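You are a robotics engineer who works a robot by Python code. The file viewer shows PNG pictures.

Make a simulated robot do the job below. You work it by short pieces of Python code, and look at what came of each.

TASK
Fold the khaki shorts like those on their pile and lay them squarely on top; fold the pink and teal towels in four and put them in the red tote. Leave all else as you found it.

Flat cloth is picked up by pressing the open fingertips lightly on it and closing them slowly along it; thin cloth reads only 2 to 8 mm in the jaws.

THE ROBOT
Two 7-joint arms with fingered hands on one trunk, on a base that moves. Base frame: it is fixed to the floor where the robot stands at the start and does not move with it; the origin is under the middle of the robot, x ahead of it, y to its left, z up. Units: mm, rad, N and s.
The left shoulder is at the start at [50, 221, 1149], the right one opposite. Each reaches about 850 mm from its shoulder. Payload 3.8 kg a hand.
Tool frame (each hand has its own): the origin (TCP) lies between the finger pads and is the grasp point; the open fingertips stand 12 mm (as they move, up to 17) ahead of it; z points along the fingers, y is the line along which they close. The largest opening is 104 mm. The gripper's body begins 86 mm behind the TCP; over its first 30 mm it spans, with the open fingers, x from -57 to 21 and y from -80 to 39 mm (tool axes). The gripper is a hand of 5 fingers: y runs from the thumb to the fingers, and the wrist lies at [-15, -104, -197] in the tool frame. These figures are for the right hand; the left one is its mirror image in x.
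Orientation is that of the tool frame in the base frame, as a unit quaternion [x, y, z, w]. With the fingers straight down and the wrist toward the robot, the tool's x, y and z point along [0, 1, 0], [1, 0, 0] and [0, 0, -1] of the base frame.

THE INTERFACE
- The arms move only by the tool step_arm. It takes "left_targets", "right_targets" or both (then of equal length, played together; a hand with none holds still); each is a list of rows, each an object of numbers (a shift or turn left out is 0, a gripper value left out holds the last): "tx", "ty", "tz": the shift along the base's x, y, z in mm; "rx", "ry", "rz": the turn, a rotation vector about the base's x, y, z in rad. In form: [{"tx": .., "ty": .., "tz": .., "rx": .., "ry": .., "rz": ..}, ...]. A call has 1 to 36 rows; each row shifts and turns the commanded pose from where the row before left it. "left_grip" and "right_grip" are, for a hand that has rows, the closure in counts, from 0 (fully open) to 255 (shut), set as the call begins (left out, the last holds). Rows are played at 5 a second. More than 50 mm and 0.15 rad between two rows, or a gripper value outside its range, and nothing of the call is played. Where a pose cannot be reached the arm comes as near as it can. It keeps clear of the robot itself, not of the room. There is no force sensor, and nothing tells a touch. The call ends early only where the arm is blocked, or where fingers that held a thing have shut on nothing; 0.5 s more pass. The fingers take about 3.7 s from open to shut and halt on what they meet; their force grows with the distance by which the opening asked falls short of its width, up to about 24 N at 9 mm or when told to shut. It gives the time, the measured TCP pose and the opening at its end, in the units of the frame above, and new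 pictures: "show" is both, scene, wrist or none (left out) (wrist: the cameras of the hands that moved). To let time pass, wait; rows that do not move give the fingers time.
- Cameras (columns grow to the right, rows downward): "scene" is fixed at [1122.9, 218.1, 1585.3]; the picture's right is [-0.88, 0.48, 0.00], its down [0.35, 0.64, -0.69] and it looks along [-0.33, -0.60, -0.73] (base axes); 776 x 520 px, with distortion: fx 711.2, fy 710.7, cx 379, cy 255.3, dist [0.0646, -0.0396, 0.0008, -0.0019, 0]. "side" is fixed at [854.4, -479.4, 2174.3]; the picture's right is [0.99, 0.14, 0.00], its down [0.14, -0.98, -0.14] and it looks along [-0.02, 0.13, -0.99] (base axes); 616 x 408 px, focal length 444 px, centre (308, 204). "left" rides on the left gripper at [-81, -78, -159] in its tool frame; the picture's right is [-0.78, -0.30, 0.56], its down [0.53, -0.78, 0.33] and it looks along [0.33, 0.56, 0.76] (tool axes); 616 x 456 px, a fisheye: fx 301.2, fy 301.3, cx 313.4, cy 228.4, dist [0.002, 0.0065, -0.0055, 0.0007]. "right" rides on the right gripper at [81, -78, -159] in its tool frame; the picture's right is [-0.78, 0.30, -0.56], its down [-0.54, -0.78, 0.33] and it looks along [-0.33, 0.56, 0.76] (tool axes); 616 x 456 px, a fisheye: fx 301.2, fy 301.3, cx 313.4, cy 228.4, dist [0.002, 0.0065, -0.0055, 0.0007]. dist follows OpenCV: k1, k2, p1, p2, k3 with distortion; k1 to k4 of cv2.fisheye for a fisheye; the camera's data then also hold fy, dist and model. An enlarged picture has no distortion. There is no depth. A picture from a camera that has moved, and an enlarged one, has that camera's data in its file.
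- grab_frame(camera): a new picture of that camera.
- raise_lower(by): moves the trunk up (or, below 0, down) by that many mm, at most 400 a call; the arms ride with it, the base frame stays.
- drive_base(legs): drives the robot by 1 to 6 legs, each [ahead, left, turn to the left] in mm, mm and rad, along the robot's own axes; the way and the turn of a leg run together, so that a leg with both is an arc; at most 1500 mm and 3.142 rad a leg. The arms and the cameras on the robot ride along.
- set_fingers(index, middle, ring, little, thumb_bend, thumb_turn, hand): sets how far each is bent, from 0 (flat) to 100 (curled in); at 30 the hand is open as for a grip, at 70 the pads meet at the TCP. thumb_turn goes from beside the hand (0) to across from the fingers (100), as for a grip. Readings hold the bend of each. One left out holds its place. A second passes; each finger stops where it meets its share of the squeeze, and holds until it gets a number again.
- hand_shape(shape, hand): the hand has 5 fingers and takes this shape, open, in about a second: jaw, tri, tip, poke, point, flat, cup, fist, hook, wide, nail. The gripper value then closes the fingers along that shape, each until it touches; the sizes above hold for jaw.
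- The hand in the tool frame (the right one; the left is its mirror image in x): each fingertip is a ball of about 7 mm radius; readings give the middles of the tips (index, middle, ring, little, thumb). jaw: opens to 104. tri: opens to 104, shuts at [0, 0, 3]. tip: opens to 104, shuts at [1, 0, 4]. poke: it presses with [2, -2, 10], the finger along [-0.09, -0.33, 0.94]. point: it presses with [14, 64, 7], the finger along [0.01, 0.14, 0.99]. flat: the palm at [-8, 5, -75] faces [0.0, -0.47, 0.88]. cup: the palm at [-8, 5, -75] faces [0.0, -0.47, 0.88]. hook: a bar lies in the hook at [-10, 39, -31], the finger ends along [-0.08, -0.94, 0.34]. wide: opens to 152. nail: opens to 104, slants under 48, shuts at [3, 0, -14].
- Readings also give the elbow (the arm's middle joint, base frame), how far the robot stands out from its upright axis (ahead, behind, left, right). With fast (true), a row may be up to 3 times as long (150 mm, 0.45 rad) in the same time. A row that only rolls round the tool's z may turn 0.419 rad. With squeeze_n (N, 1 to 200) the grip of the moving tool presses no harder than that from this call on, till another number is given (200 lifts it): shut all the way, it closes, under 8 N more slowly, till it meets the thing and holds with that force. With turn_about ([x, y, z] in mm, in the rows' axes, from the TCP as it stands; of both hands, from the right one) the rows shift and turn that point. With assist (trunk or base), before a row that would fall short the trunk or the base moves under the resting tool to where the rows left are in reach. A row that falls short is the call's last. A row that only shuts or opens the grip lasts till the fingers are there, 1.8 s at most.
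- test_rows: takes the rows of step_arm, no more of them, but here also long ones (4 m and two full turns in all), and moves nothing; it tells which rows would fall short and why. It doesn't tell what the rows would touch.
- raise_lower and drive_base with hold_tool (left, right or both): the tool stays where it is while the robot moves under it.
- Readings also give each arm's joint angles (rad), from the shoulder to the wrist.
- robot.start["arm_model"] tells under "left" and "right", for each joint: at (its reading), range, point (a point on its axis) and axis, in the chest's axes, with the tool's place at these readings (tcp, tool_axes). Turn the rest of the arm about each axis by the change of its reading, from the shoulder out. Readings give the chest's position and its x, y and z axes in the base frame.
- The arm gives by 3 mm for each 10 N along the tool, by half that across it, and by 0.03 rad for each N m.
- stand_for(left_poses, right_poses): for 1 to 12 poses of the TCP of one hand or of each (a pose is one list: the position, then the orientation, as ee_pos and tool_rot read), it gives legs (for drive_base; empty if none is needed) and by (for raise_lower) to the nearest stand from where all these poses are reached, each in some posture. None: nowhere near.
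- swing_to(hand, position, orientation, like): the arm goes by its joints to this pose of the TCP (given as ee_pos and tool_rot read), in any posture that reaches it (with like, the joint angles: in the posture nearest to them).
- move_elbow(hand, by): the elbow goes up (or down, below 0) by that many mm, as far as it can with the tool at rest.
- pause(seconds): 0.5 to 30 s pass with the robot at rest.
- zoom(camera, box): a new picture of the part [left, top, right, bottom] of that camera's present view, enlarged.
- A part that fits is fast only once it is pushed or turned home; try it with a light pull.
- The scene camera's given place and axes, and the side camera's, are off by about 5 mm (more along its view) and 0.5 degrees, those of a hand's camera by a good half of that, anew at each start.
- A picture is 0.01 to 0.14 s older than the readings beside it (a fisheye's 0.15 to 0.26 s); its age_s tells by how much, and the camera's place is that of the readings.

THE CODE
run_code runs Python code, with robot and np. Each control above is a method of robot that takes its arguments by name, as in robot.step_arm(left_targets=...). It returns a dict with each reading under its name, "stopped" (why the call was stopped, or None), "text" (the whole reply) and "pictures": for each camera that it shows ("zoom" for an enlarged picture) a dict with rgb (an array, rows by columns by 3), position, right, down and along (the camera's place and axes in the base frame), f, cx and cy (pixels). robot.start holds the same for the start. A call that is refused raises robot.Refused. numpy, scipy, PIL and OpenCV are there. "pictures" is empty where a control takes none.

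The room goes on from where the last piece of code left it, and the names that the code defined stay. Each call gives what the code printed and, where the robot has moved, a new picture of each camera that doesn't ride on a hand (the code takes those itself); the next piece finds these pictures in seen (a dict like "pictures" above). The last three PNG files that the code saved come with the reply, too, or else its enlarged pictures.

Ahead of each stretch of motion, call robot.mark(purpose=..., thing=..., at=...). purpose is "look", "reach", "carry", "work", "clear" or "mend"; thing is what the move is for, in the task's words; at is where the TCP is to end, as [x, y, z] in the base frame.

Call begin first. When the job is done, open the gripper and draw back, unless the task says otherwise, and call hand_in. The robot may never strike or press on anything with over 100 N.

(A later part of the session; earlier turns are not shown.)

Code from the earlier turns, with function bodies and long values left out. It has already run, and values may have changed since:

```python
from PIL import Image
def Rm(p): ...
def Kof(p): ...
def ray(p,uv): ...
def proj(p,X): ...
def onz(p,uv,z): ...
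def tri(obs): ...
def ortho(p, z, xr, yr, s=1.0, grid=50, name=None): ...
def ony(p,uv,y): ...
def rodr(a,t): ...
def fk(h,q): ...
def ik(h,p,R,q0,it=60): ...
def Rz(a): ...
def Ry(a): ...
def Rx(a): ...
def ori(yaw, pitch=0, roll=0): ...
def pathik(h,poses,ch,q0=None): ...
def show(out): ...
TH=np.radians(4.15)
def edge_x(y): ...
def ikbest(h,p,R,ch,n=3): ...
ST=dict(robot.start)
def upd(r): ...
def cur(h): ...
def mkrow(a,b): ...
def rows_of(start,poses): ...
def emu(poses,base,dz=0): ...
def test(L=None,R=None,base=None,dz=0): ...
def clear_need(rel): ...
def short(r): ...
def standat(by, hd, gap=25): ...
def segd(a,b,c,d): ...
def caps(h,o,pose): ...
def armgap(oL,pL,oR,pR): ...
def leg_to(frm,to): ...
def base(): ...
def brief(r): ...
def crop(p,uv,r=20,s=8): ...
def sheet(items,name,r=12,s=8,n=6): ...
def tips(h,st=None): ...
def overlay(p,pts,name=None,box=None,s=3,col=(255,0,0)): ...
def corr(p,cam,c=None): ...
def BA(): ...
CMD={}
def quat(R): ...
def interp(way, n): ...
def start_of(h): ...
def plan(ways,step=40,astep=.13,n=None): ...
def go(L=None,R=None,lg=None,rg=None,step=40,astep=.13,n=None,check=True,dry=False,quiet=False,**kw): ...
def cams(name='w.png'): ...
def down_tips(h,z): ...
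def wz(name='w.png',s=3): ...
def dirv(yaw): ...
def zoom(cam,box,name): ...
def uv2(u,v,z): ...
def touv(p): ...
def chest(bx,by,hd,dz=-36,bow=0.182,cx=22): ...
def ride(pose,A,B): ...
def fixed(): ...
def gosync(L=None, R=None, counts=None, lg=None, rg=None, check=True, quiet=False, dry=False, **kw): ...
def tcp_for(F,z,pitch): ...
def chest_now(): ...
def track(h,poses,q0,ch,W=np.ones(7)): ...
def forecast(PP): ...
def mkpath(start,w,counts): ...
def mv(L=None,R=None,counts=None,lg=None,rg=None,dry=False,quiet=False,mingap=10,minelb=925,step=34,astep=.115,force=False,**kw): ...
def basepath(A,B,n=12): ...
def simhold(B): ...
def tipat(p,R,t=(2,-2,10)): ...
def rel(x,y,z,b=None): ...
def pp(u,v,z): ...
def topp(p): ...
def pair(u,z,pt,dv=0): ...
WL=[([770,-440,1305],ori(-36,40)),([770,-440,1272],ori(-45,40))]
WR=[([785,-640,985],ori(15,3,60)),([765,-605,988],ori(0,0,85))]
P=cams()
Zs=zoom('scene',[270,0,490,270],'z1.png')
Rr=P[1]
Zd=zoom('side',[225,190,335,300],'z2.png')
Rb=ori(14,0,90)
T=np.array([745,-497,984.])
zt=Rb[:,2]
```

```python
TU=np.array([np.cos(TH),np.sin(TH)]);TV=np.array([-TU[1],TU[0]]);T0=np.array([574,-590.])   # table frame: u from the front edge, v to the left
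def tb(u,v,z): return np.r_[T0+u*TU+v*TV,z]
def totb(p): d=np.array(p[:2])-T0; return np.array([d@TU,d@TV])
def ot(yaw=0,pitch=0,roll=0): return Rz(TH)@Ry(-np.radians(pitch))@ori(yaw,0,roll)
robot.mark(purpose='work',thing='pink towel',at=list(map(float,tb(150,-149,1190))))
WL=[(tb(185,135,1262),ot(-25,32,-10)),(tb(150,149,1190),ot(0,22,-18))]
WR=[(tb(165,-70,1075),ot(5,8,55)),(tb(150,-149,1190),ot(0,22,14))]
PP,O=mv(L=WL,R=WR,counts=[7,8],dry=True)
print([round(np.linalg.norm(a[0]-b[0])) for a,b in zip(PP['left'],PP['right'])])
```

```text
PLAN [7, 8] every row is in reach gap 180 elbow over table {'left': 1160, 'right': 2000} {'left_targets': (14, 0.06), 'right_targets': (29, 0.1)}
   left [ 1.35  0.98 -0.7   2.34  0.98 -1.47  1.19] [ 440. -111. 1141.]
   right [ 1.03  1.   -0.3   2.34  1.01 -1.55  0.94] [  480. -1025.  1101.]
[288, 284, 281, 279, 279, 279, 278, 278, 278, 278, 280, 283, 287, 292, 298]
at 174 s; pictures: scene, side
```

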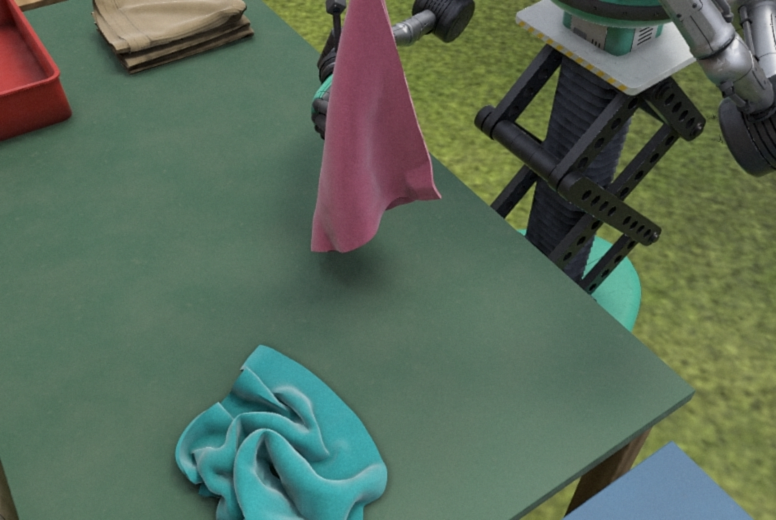

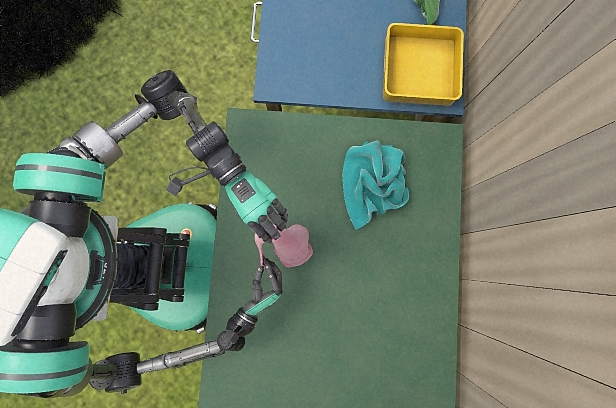

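```python
mv(L=WL,R=WR,counts=[7,9])
P=cams();Zs=zoom('scene',[230,0,490,200],'z1.png');Zd=zoom('side',[190,190,330,340],'z2.png')
```

```text
t 178.3 stopped None
  left [712.7, -430.4, 1190.0] err [-0.1  0.1 -0. ] w 0.0 bend [69.0, 71.0, 72.0, 72.0, 70.0] q [1.35, 0.98, -0.7, 2.34, 0.98, -1.47, 1.19] elb [439.9, -110.8, 1140.9]
  right [734.5, -727.0, 1190.4] err [0.1 0.8 0.4] w 0.0 bend [69.0, 71.0, 72.0, 72.0, 70.0] q [1.04, 0.99, -0.31, 2.34, 1.0, -1.56, 0.94] elb [483.0, -1022.9, 1101.0]
at 179 s; pictures: scene, side, w.png, z1.png, z2.png
```

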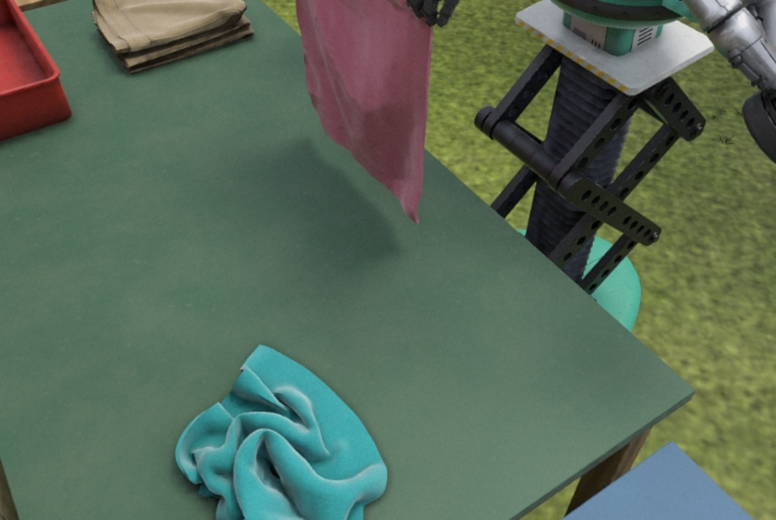

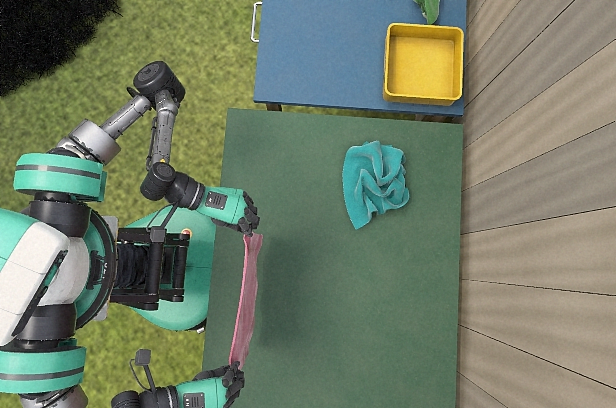

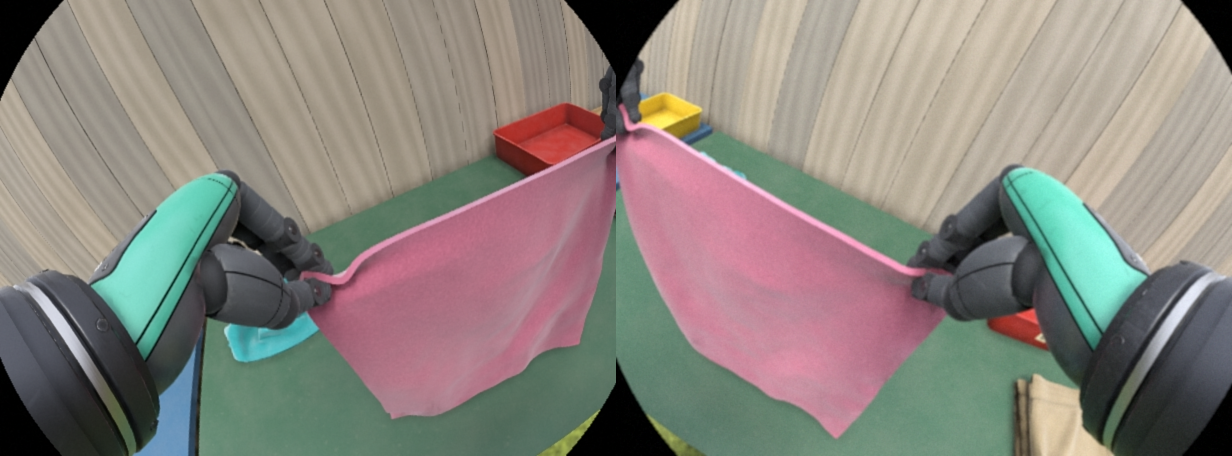

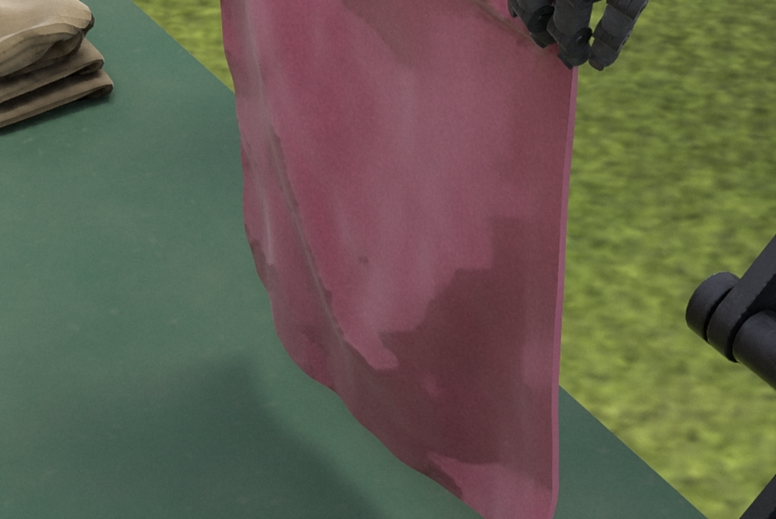

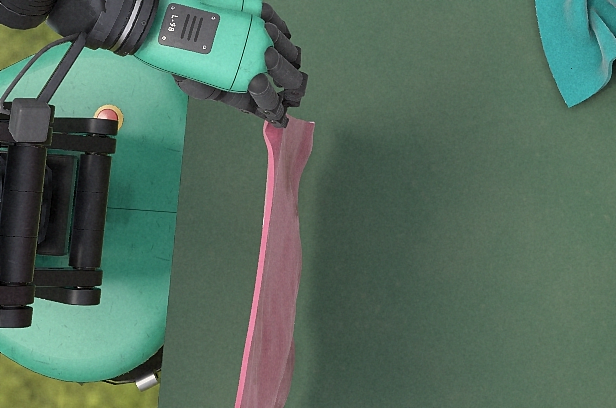

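```python
Sx,Dx=fixed();Lx,Rx2=cams()
bl=tri([(P[0],(392,419)),(P[1],(77,345)),(Sx,(418,224))]);br=tri([(P[0],(580,344)),(P[1],(221,438))])
print(bl,totb(bl[0]));print(br,totb(br[0]))
```

```text
(array([ 709.6, -445.1,  817.7]), [array([19.2,  0.9]), array([-15.4, -12. ]), array([-8.8,  5.3])]) [145.7 134.7]
(array([ 699.6, -758.6,  827.7]), [array([-0.5, -0.9]), array([-0.4,  1.1])]) [ 113.  -177.3]
at 182 s; pictures: w.png
```

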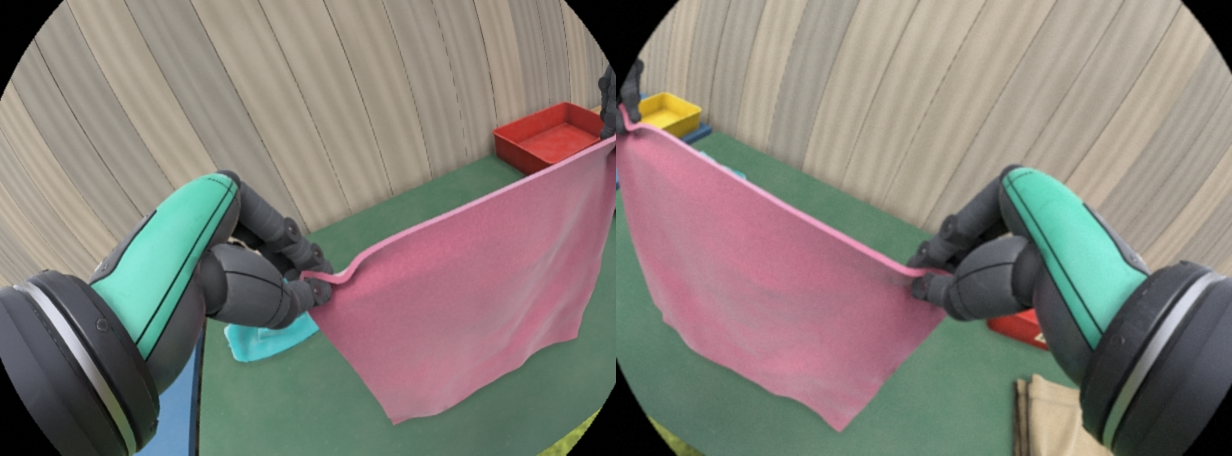

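```python
def tp(u,z,pt,hw=150,v=0,rl=-16,rr=13,dz=0,du=0): return (tb(u+du,v+hw,z+dz),ot(0,pt,rl)),(tb(u-du,v-hw,z-dz),ot(0,pt,rr))
def both(way,counts=None,**kw): return mv(L=[w[0] for w in way],R=[w[1] for w in way],counts=counts,**kw)
robot.mark(purpose='work',thing='pink towel',at=list(map(float,tb(355,-150,990))))
both([tp(178,1160,18),tp(260,1080,14),tp(355,990,14)],counts=[3,5,6])
P=cams();Sx,Dx=fixed()
Zs=zoom('scene',[180,40,500,300],'z1.png');Zd=zoom('side',[210,190,380,360],'z2.png')
Image.fromarray(np.hstack([ortho(p,809,(640,1000),(-820,-360),1.0) for p in (Zd,P[0],P[1])])).save('o1.png')
```

```text
t 184.9 stopped None
  left [917.7, -415.9, 988.7] err [ 0.5 -1.2 -1.3] w 0.0 bend [69.0, 71.0, 72.0, 72.0, 70.0] q [1.19, 0.65, -0.99, 1.54, 0.74, -0.98, 0.87] elb [494.9, -181.8, 1077.2]
  right [939.1, -712.8, 989.9] err [ 0.2  1.1 -0.1] w 0.0 bend [69.0, 71.0, 72.0, 72.0, 70.0] q [0.99, 0.64, -0.65, 1.56, 0.71, -1.08, 0.6] elb [527.8, -942.0, 1040.9]
at 185 s; pictures: scene, side, z1.png, z2.png, o1.png
```

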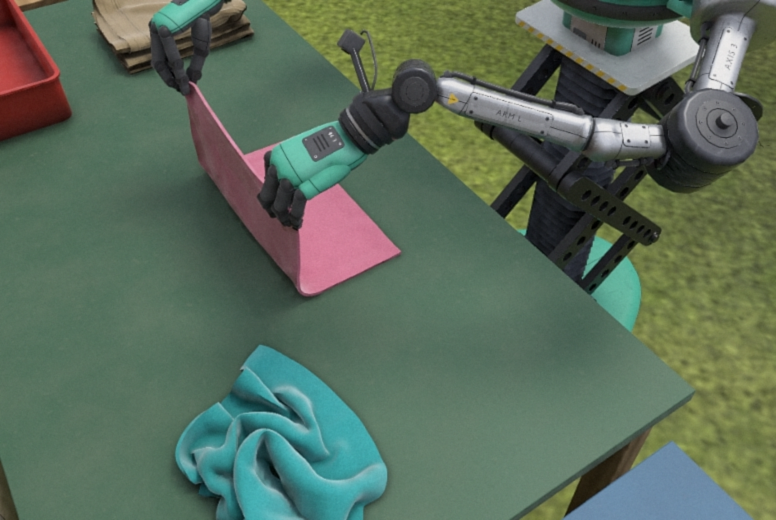

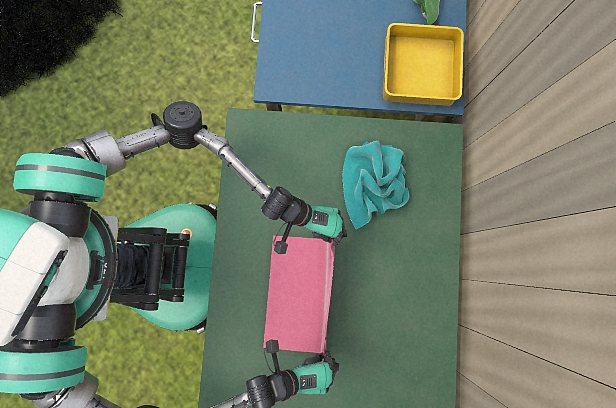

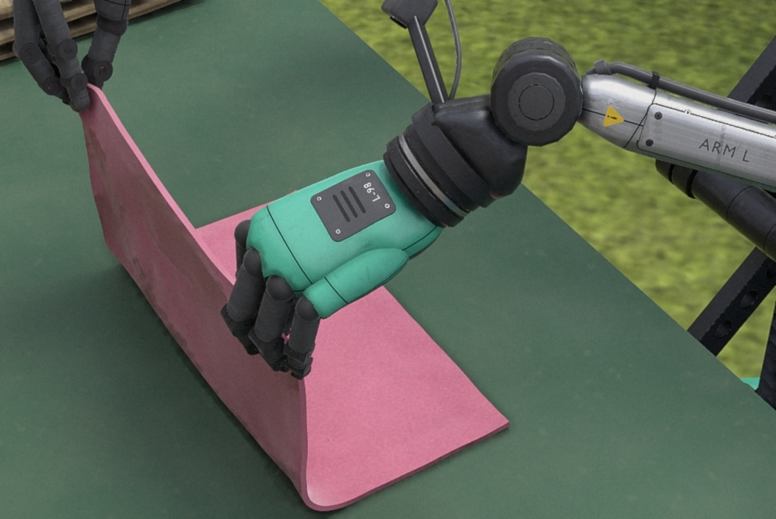

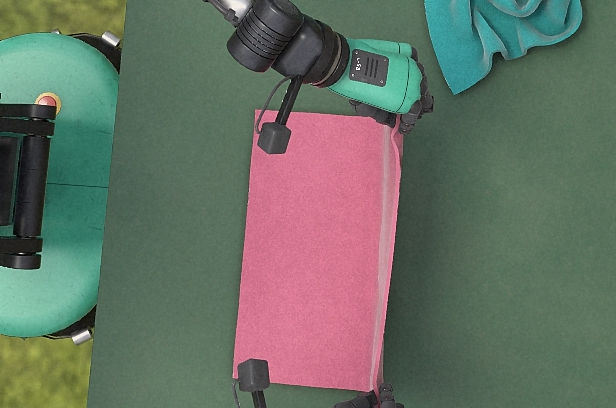

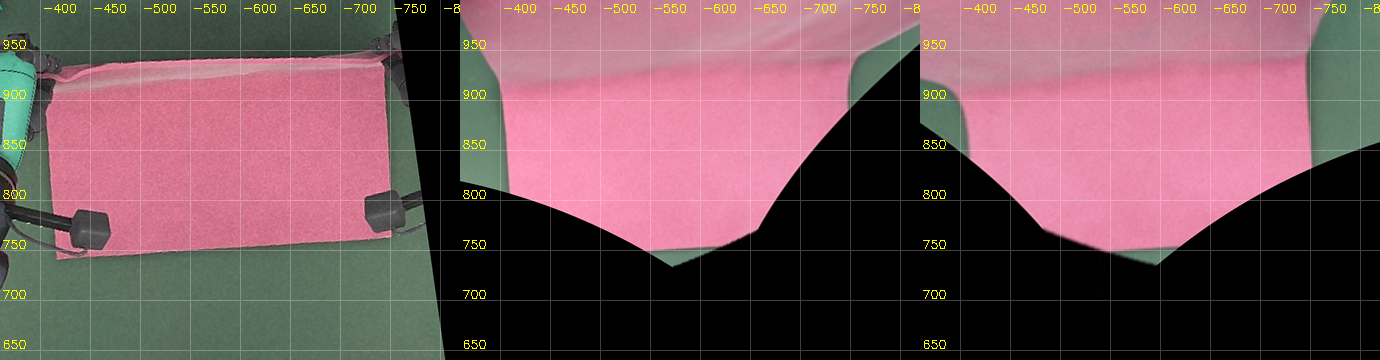

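```python
robot.mark(purpose='work',thing='pink towel',at=list(map(float,tb(192,-150,828))))
both([tp(312,952,20),tp(250,890,26,rl=-13,rr=10),tp(203,840,30,rl=-10,rr=8),tp(191,829,32,rl=-10,rr=8)],counts=[3,4,4,2])
P=cams();Zs=zoom('scene',[200,80,480,310],'z1.png');Zd=zoom('side',[210,190,380,360],'z2.png')
```

```text
t 188.4 stopped None
  left [753.2, -428.1, 829.2] err [-0.4 -1.5  0.2] w 0.0 bend [68.0, 71.0, 72.0, 72.0, 70.0] q [0.47, 0.87, -1.02, 2.06, -0.44, -0.88, 1.54] elb [352.9, -142.2, 988.0]
  right [774.2, -724.8, 829.5] err [-1.2  1.   0.5] w 0.0 bend [69.0, 71.0, 72.0, 72.0, 70.0] q [0.04, 0.81, -0.49, 2.09, -0.33, -0.66, 1.21] elb [339.1, -995.9, 964.0]
at 188 s; pictures: scene, side, w.png, z1.png, z2.png
```

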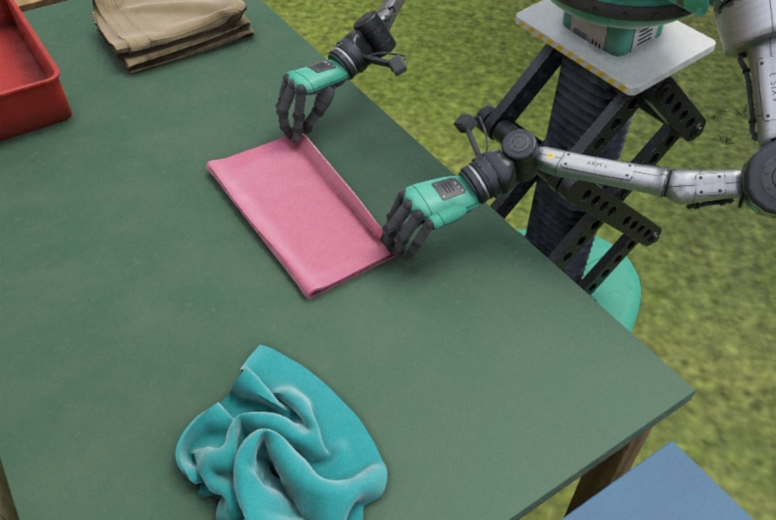

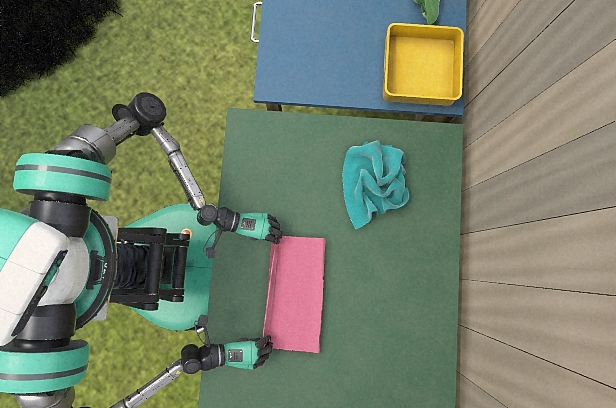

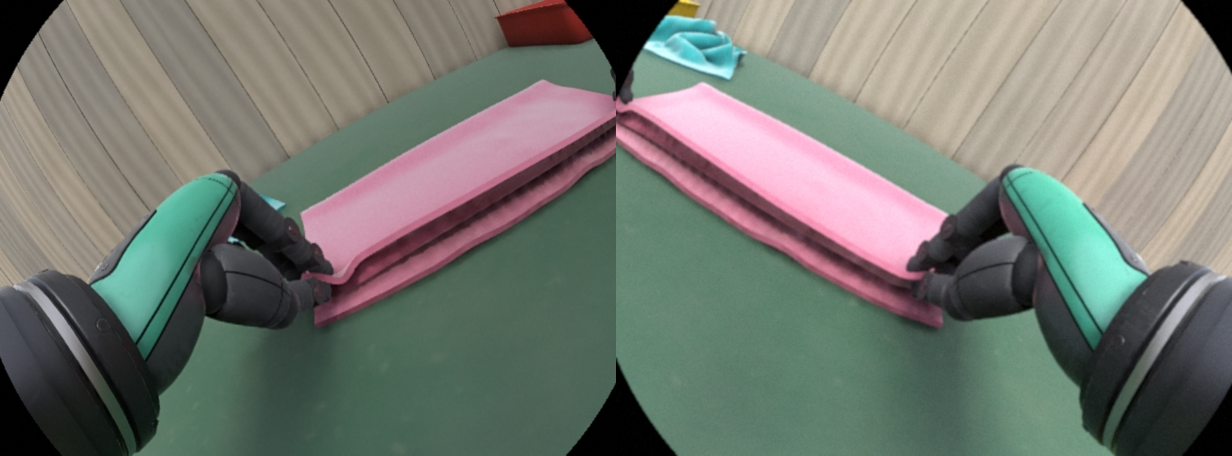

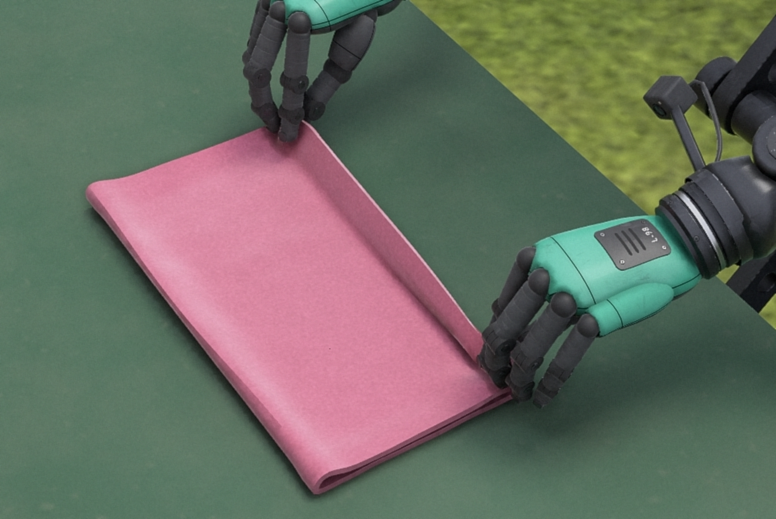

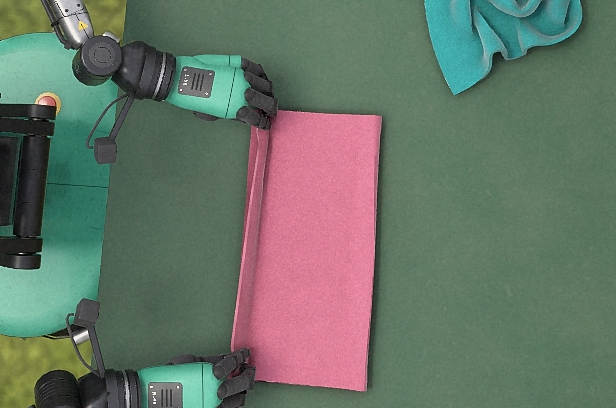

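```python
robot.mark(purpose='clear',thing='pink towel',at=list(map(float,tb(175,-150,900))))
both([tp(190,833,30,rl=-10,rr=8),tp(165,842,26,rl=-9,rr=7),tp(180,905,12,rl=-5,rr=4)],counts=[4,2,3],lg=165,rg=165)
P=cams();Zs=zoom('scene',[200,80,480,310],'z1.png');Zd=zoom('side',[210,190,380,360],'z2.png')
ortho(Zd,812,(690,970),(-790,-380),2.0,name='o1.png');
```

```text
t 190.7 stopped None
  left [742.8, -427.7, 905.2] err [ 0.1 -0.3  0.2] w 37.4 bend [55.0, 56.0, 56.0, 56.0, 55.0] q [0.78, 0.86, -0.95, 2.2, 0.32, -1.3, 1.14] elb [407.9, -140.0, 1024.1]
  right [764.0, -726.0, 905.2] err [-0.4  0.6  0.2] w 37.6 bend [56.0, 56.0, 56.0, 56.0, 55.0] q [0.42, 0.9, -0.53, 2.23, 0.37, -1.23, 0.9] elb [412.9, -1008.1, 1000.9]
at 191 s; pictures: scene, side, z1.png, z2.png, o1.png
```

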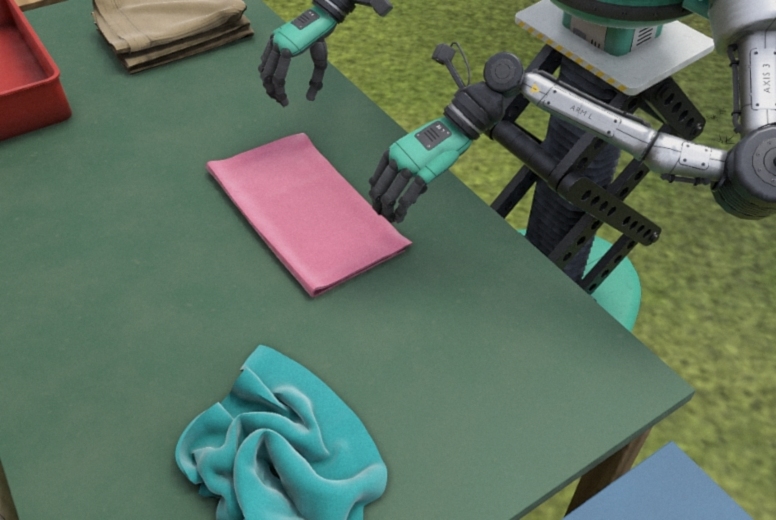

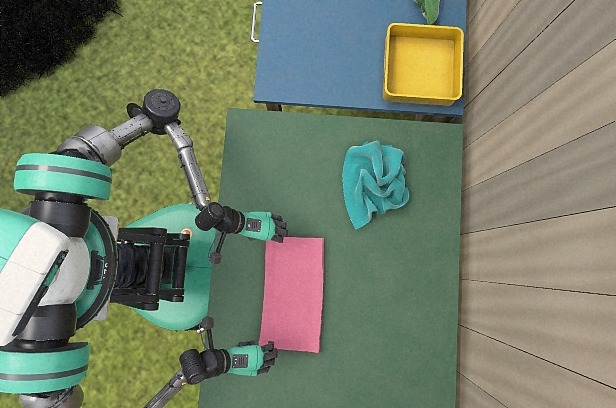

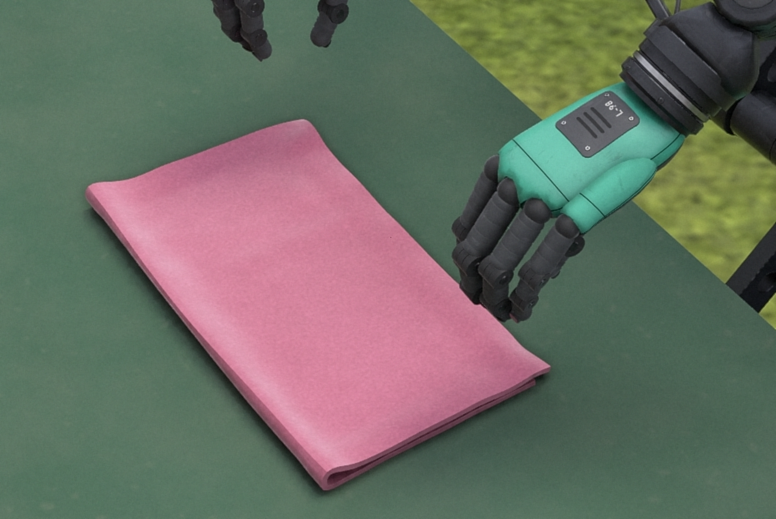

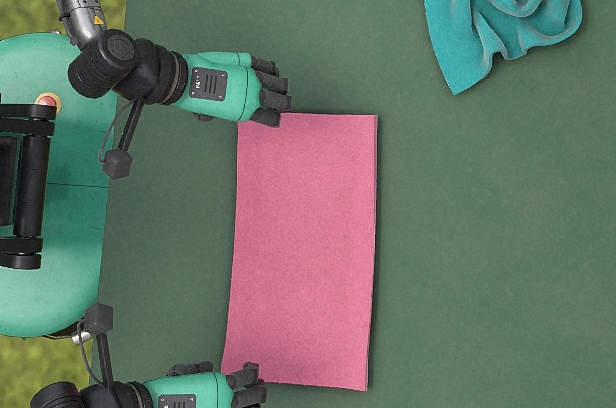

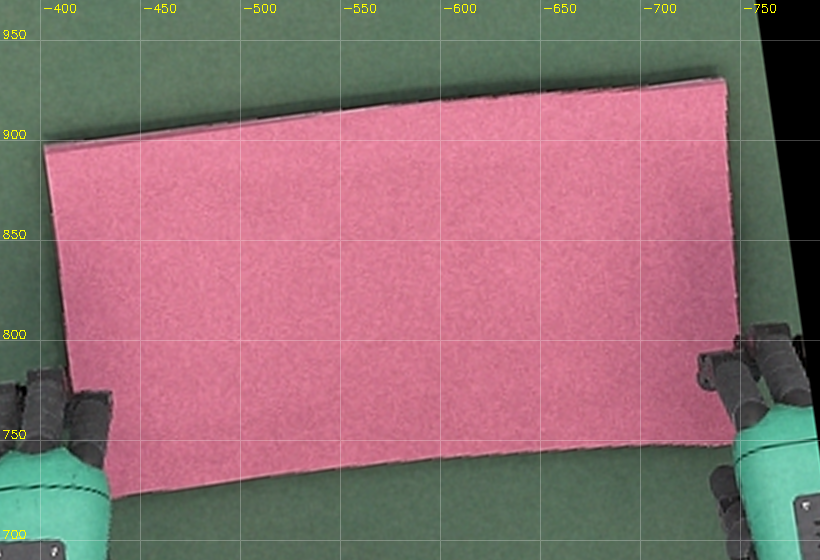

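```python
cs=onz(Zd,[(378,115),(367,391)],818);print([totb(c) for c in cs])
print([totb(c) for c in onz(Zd,[(236,240),(229,300)],813)], totb(onz(Zs,[(549,370)],814)[0]),totb(onz(Zs,[(535,384)],808)[0]),totb(onz(Zs,[(306,120)],814)[0]))
E2=(tb(-245,-25,0)[0],tb(-245,-25,0)[1],TH)
def simplan(L,R,B,counts,q=None,start=None):
    A=base();ch=ride(chest_now(),A,B);PP={};O={}
    for h,w in(('left',L),('right',R)):
        s=ride(cur(h),A,B);PP[h]=mkpath(s,w,counts) if w else [s]*sum(counts);O[h]=track(h,PP[h],ST[h+'_joint angles'],ch)
    idx=np.cumsum(counts)-1
    for h in PP:
        print(h,'max err',round(max(o[1] for o in O[h])),'low elbow',round(min([x[3][3][2] for x in O[h] if x[3][3][0]>edge_x(x[3][3][1])-75]+[2000])))
        show([O[h][i] for i in idx])
    print('gap',[round(armgap(O['left'][i],PP['left'][i],O['right'][i],PP['right'][i])) for i in range(0,sum(counts),2)])
def fp(v,z,pt=0,un=198,uf=312): return (tb(un,v,z),Rz(TH)@Rx(np.radians(pt))@ori(-90)),(tb(uf,v,z),Rz(TH)@Rx(np.radians(pt))@ori(90))
way=[fp(-7,860),fp(-7,817),fp(-7,975),fp(-60,910,10),fp(-145,832,20),fp(-200,860,0)]
simplan([w[0] for w in way],[w[1] for w in way],E2,[14,3,6,4,5,4])
```

```text
[array([337.3, 163.7]), array([ 345.6, -177.3])]
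[array([168.7,  -5.7]), array([166. , -80.1])] [158.5 159.8] [170.3 160.6] [ 161.8 -168.9]
left max err 0 low elbow 1027
[ 1.09  0.67 -1.19  1.74  1.51 -1.11 -0.68] 0 0 elb [ 555. -237. 1050.] wr [ 779. -477. 1057.]
[ 1.03  0.65 -1.22  1.68  1.48 -1.04 -0.74] 0 0 elb [ 549. -243. 1035.] wr [ 779. -477. 1014.]
[ 1.26  0.68 -1.09  1.82  1.63 -1.29 -0.54] 0 0 elb [ 573. -234. 1091.] wr [ 779. -477. 1172.]
[ 1.29  0.45 -1.27  1.67  1.43 -1.3  -0.43] 0 0 elb [ 607. -293. 1081.] wr [ 786. -566. 1122.]
[ 1.29  0.06 -1.44  1.28  1.28 -1.28 -0.39] 0 0 elb [ 629. -405. 1069.] wr [ 795. -689. 1053.]
[ 1.2   0.1  -1.31  1.35  1.33 -1.06 -0.47] 0 0 elb [ 619. -391. 1048.] wr [ 793. -670. 1057.]
right max err 0 low elbow 992
[ 1.13  0.22 -0.95  1.08  1.39 -1.3  -0.97] 0 0 elb [ 645. -875. 1040.] wr [ 908. -678. 1057.]
[ 1.08  0.19 -0.97  1.    1.39 -1.24 -1.05] 0 0 elb [ 639. -867. 1028.] wr [ 908. -678. 1014.]
[ 1.28  0.24 -0.9   1.17  1.45 -1.46 -0.82] 0 0 elb [ 664. -879. 1083.] wr [ 908. -678. 1172.]
[ 1.07  0.39 -0.79  1.22  1.56 -1.36 -1.05] 0 0 elb [ 633. -926. 1035.] wr [ 914. -763. 1086.]
[ 0.91  0.47 -0.66  1.02  1.74 -1.37 -1.46] 0 0 elb [ 603. -953. 1007.] wr [ 923. -876.  982.]
[ 1.03  0.58 -0.79  1.18  1.54 -1.46 -1.23] 0 0 elb [ 612. -980. 1040.] wr [ 922. -870. 1057.]
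gap [97, 78, 75, 49, 32, 25, 23, 21, 21, 21, 21, 21, 21, 21, 21, 21, 21, 21]
at 191 s; pictures: none, as the robot has not moved
```

```python
robot.mark(purpose='reach',thing='pink towel',at=list(map(float,tb(312,-7,817))))
r=upd(robot.drive_base(legs=[leg_to(base(),E2)]));CMD.clear();print(base())
def fp(v,z,pt=0,un=196,uf=312,zr=None): return (tb(un,v,z),Rz(TH)@Rx(np.radians(pt))@ori(-90)),(tb(uf,v,z if zr is None else zr),Rz(TH)@Rx(np.radians(pt))@ori(90))
w0=((tb(200,45,885),ot(-62)),(tb(305,-60,885),ot(62)))
both([w0,fp(-7,850),fp(-7,821)],counts=[9,5,3],lg=108,rg=108)
def press(posefn,zl=None,zr=None,want=3.0,step=2.0,n=5):
    # lower the hands till each is held back by the surface; returns commanded heights that press by `want` mm
    z={h:v for h,v in(('left',zl),('right',zr)) if v is not None};done={}
    for k in range(n):
        for h in z:
            if h not in done and cur(h)[0][2]-z[h]>1.7: done[h]=cur(h)[0][2]-want
        if len(done)==len(z):break
        for h in z: z[h]=done.get(h,z[h]-step)
        P_=posefn(z);mv(L=[P_['left']] if 'left' in z else None,R=[P_['right']] if 'right' in z else None,counts=[1],quiet=True)
        print({h:(round(z[h],1),cur(h)[0][2]) for h in z})
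    return {h:done.get(h,z[h]) for h in z}
pf=lambda z:dict(zip(('left','right'),fp(-7,z['left'],zr=z['right'])))
Z=press(pf,821,821,want=3.3,step=3);print(Z)
P=cams();Zs=zoom('scene',[200,80,480,310],'z1.png')
```

```text
(331.4, -633.8, 0.065)
t 196.4 stopped None
  left [770.2, -582.9, 822.0] err [ 0.2 -0.1  1. ] w 59.5 bend [47.0, 47.0, 47.0, 46.0, 48.0] q [0.99, 0.64, -1.16, 1.69, 1.44, -1.09, -0.73] elb [545.9, -245.0, 1028.1]
  right [886.3, -573.5, 822.5] err [0.6 0.9 1.5] w 57.6 bend [47.0, 47.0, 46.0, 47.0, 50.0] q [1.07, 0.18, -0.92, 1.0, 1.35, -1.26, -1.05] elb [637.1, -863.0, 1026.0]
{'left': (818, np.float64(819.9)), 'right': (818, np.float64(821.2))}
{'left': np.float64(816.6), 'right': np.float64(817.9000000000001)}
at 197 s; pictures: scene, side, w.png, z1.png
```

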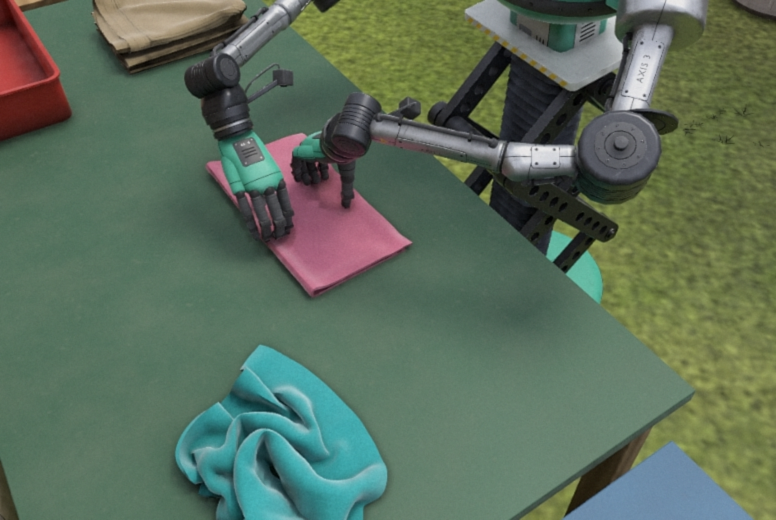

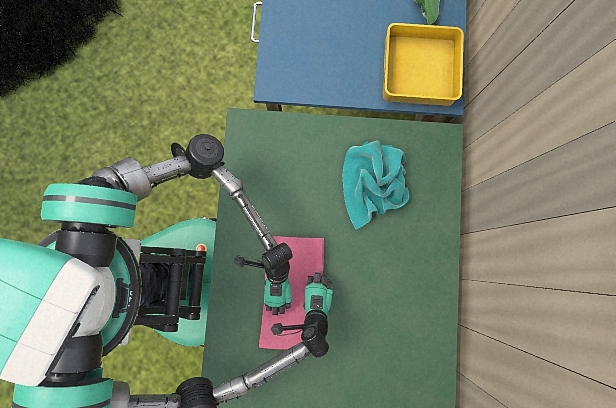

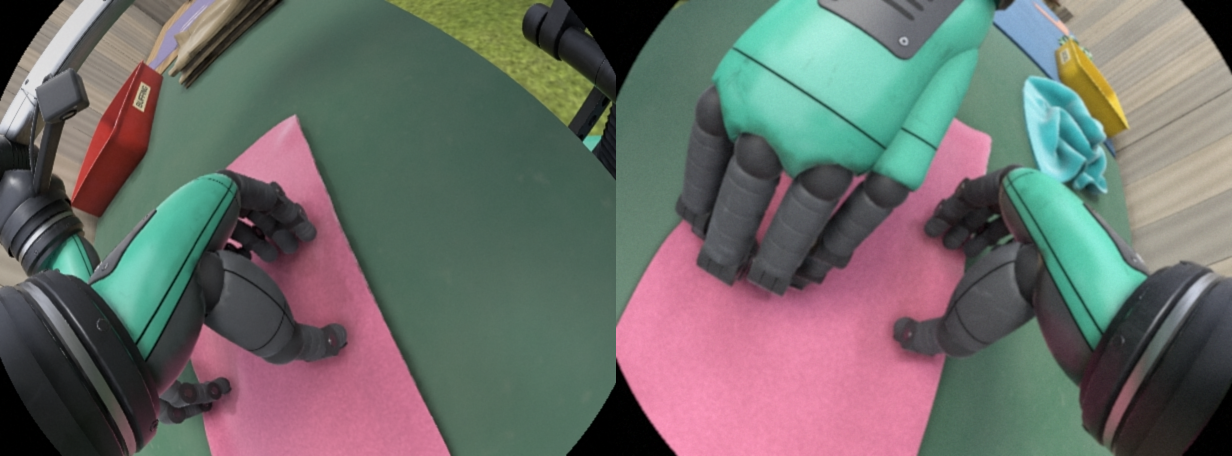

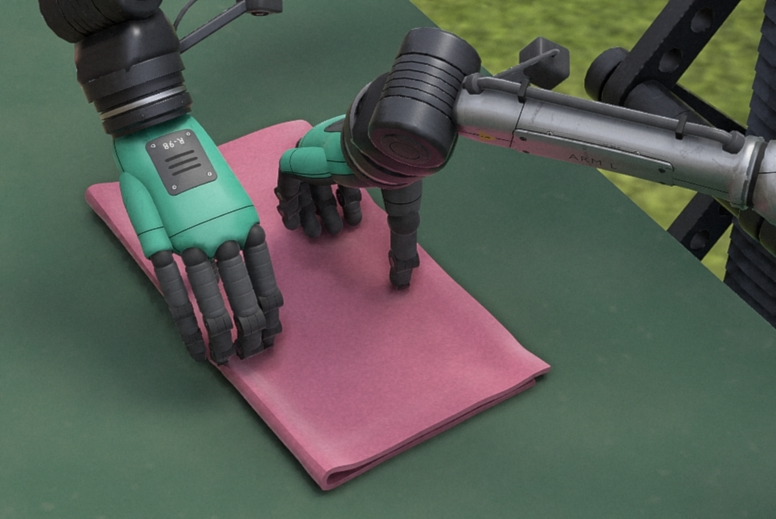

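```python
robot.mark(purpose='work',thing='pink towel',at=list(map(float,tb(312,-7,975))))
w=fp(-7,Z['left']-0.5,zr=Z['right']-0.5)
both([w,w],counts=[1,11],lg=255,rg=255)
zoom('scene',[200,80,480,310],'z0.png')
both([fp(-7,870)],counts=[3])
P=cams();Zs=zoom('scene',[200,80,480,310],'z1.png')
```

```text
t 200.0 stopped None
  left [770.5, -584.9, 820.6] err [ 0.5 -2.1  4.5] w 4.6 bend [69.0, 70.0, 71.0, 72.0, 65.0] q [0.99, 0.63, -1.16, 1.69, 1.44, -1.08, -0.74] elb [546.0, -246.0, 1027.2]
  right [884.6, -572.9, 820.6] err [-1.1  1.5  3.2] w 4.9 bend [69.0, 70.0, 71.0, 72.0, 64.0] q [1.06, 0.18, -0.92, 1.0, 1.35, -1.26, -1.06] elb [636.9, -863.0, 1025.0]
t 201.5 stopped None
  left [770.7, -582.6, 870.3] err [0.7 0.2 0.3] w 0.0 bend [71.0, 71.0, 71.0, 72.0, 64.0] q [1.05, 0.65, -1.12, 1.76, 1.48, -1.16, -0.66] elb [552.1, -238.7, 1043.0]
  right [885.9, -573.9, 870.3] err [0.2 0.5 0.3] w 0.0 bend [67.0, 70.0, 71.0, 72.0, 67.0] q [1.12, 0.21, -0.9, 1.09, 1.35, -1.34, -0.96] elb [643.9, -871.0, 1039.0]
at 202 s; pictures: scene, side, z0.png, w.png, z1.png
```

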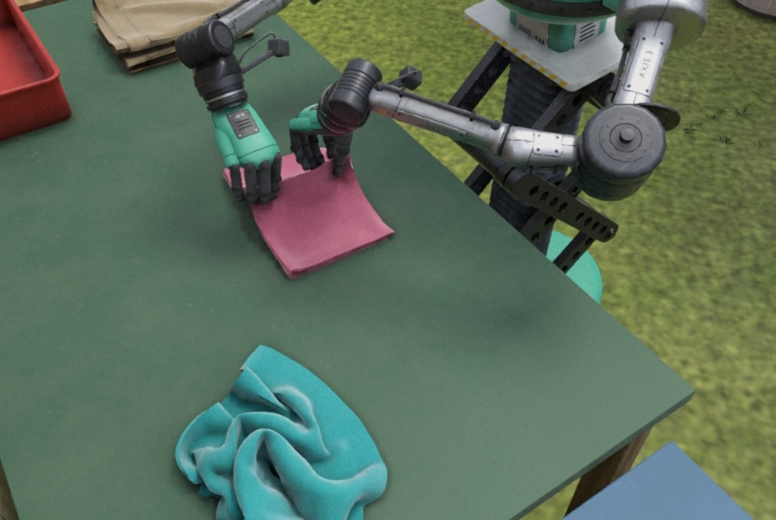

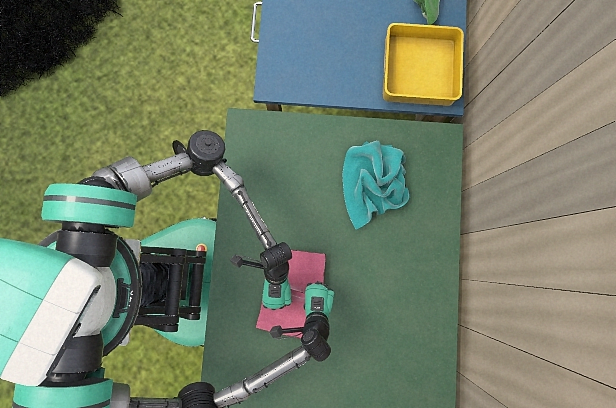

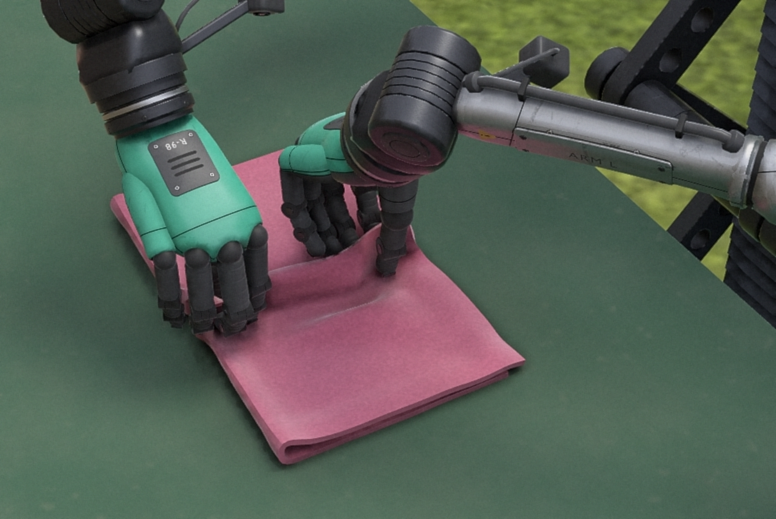

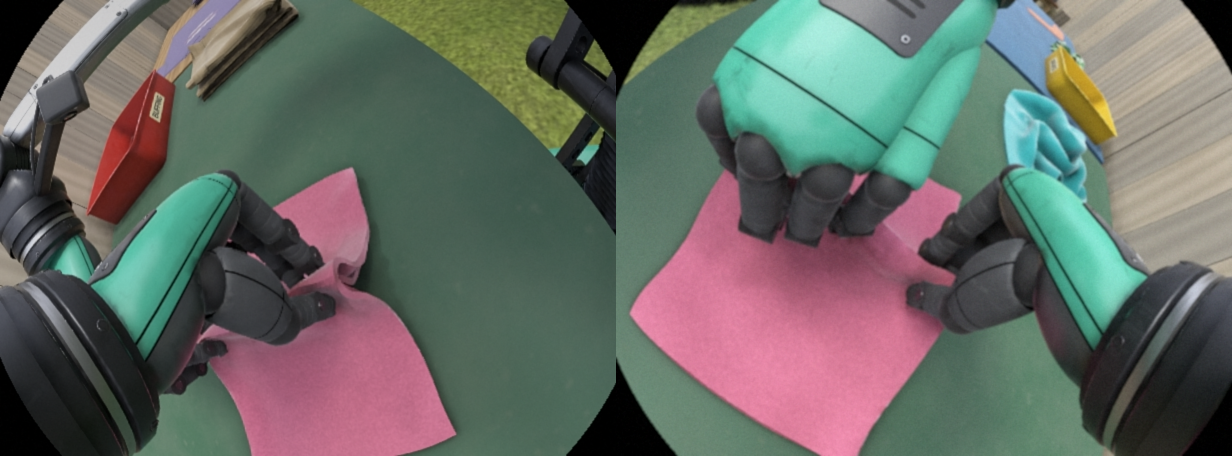

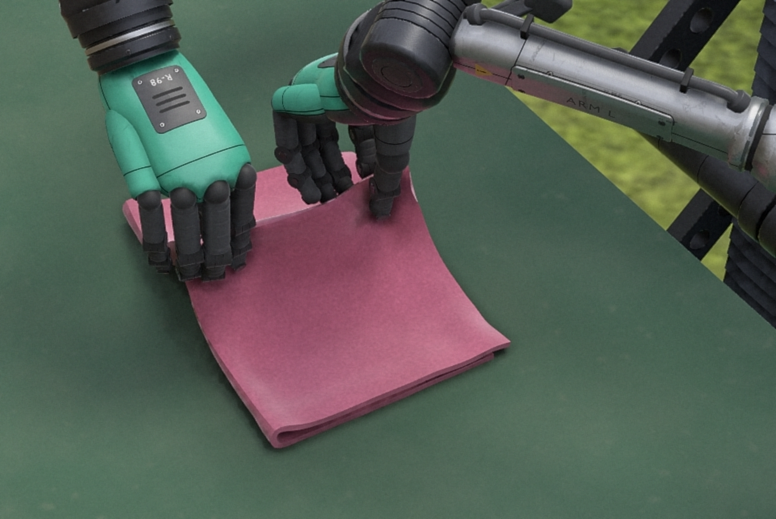

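```python
both([fp(-3,968,un=195,uf=314)],counts=[5])
P=cams();Zs=zoom('scene',[180,50,460,280],'z1.png');Zd=zoom('side',[240,230,370,360],'z2.png')
```

```text
t 202.9 stopped None
  left [769.4, -578.7, 968.6] err [0.7 0.2 0.6] w 0.0 bend [71.0, 71.0, 71.0, 72.0, 64.0] q [1.21, 0.67, -1.04, 1.83, 1.59, -1.31, -0.55] elb [569.0, -234.0, 1079.0]
  right [886.6, -570.2, 967.7] err [-0.8  0.1 -0.3] w 0.0 bend [67.0, 70.0, 71.0, 72.0, 67.0] q [1.26, 0.21, -0.87, 1.16, 1.4, -1.47, -0.83] elb [662.1, -871.1, 1077.1]
at 204 s; pictures: scene, side, w.png, z1.png, z2.png
```

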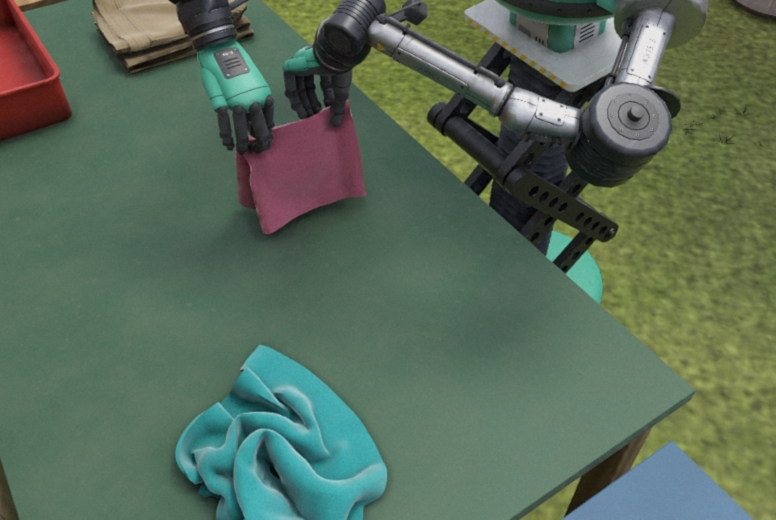

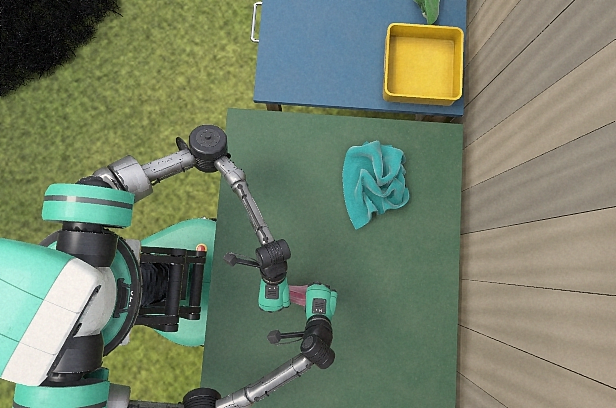

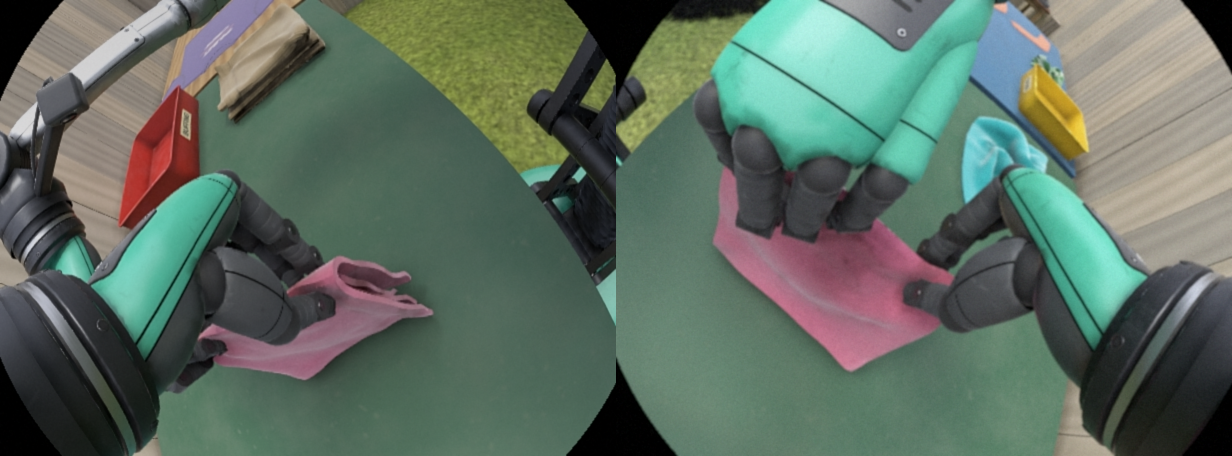

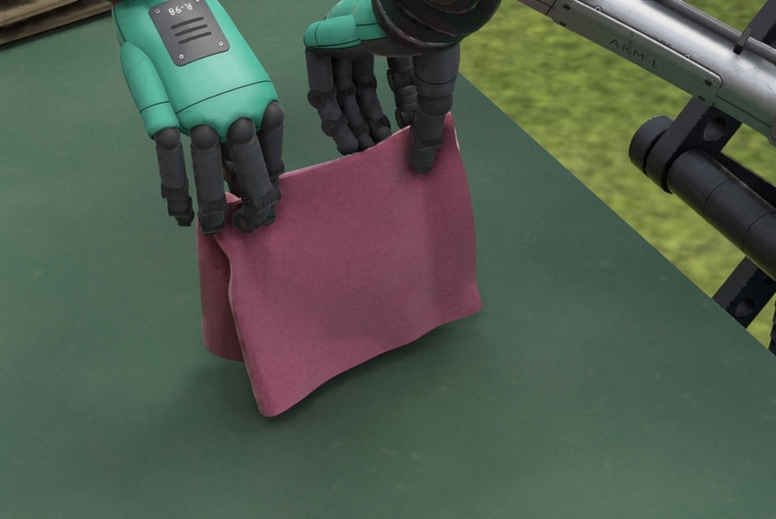

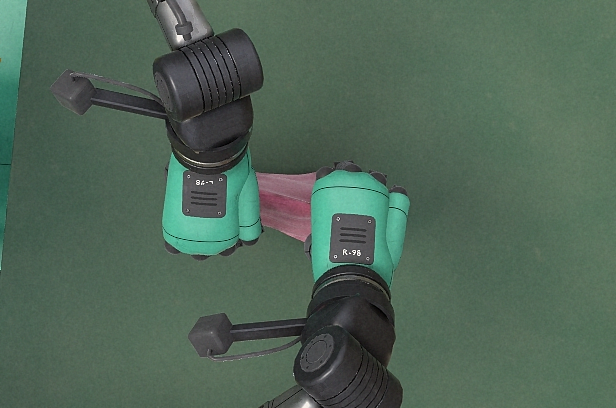

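```python
print(tri([(P[0],(432,313)),(Zs,(481,311))]),tri([(P[0],(306,378)),(Zs,(270,417))]),tri([(P[1],(235,371)),(Zs,(207,350))]))
robot.mark(purpose='work',thing='pink towel',at=list(map(float,tb(313,-190,829))))
k=dict(un=195,uf=313)
both([fp(-55,945,6,**k),fp(-118,895,13,**k),fp(-178,842,20,**k),fp(-192,831,21,**k)],counts=[4,4,5,2])
P=cams();Zs=zoom('scene',[140,30,420,260],'z1.png');Zd=zoom('side',[240,260,370,390],'z2.png')
```

```text
(array([ 732.3, -554.9,  826.4]), [array([-1.2, -0.3]), array([1.7, 0.5])]) (array([ 902.5, -536.8,  818.4]), [array([-1.3, -0.7]), array([2.3, 1.5])]) (array([ 917.7, -631. ,  812.6]), [array([-2.3, -3. ]), array([-5.7, -1. ])])
t 207.2 stopped None
  left [783.0, -766.8, 832.0] err [0.6 0.6 1. ] w 0.0 bend [71.0, 71.0, 71.0, 72.0, 64.0] q [1.32, -0.13, -1.48, 1.07, 1.31, -1.26, -0.4] elb [628.9, -456.7, 1080.9]
  right [899.5, -757.8, 833.1] err [-0.6  1.   2.1] w 0.0 bend [67.0, 70.0, 71.0, 72.0, 67.0] q [0.9, 0.49, -0.56, 0.93, 1.73, -1.48, -1.54] elb [600.9, -960.0, 1009.9]
at 207 s; pictures: scene, side, w.png, z1.png, z2.png
```

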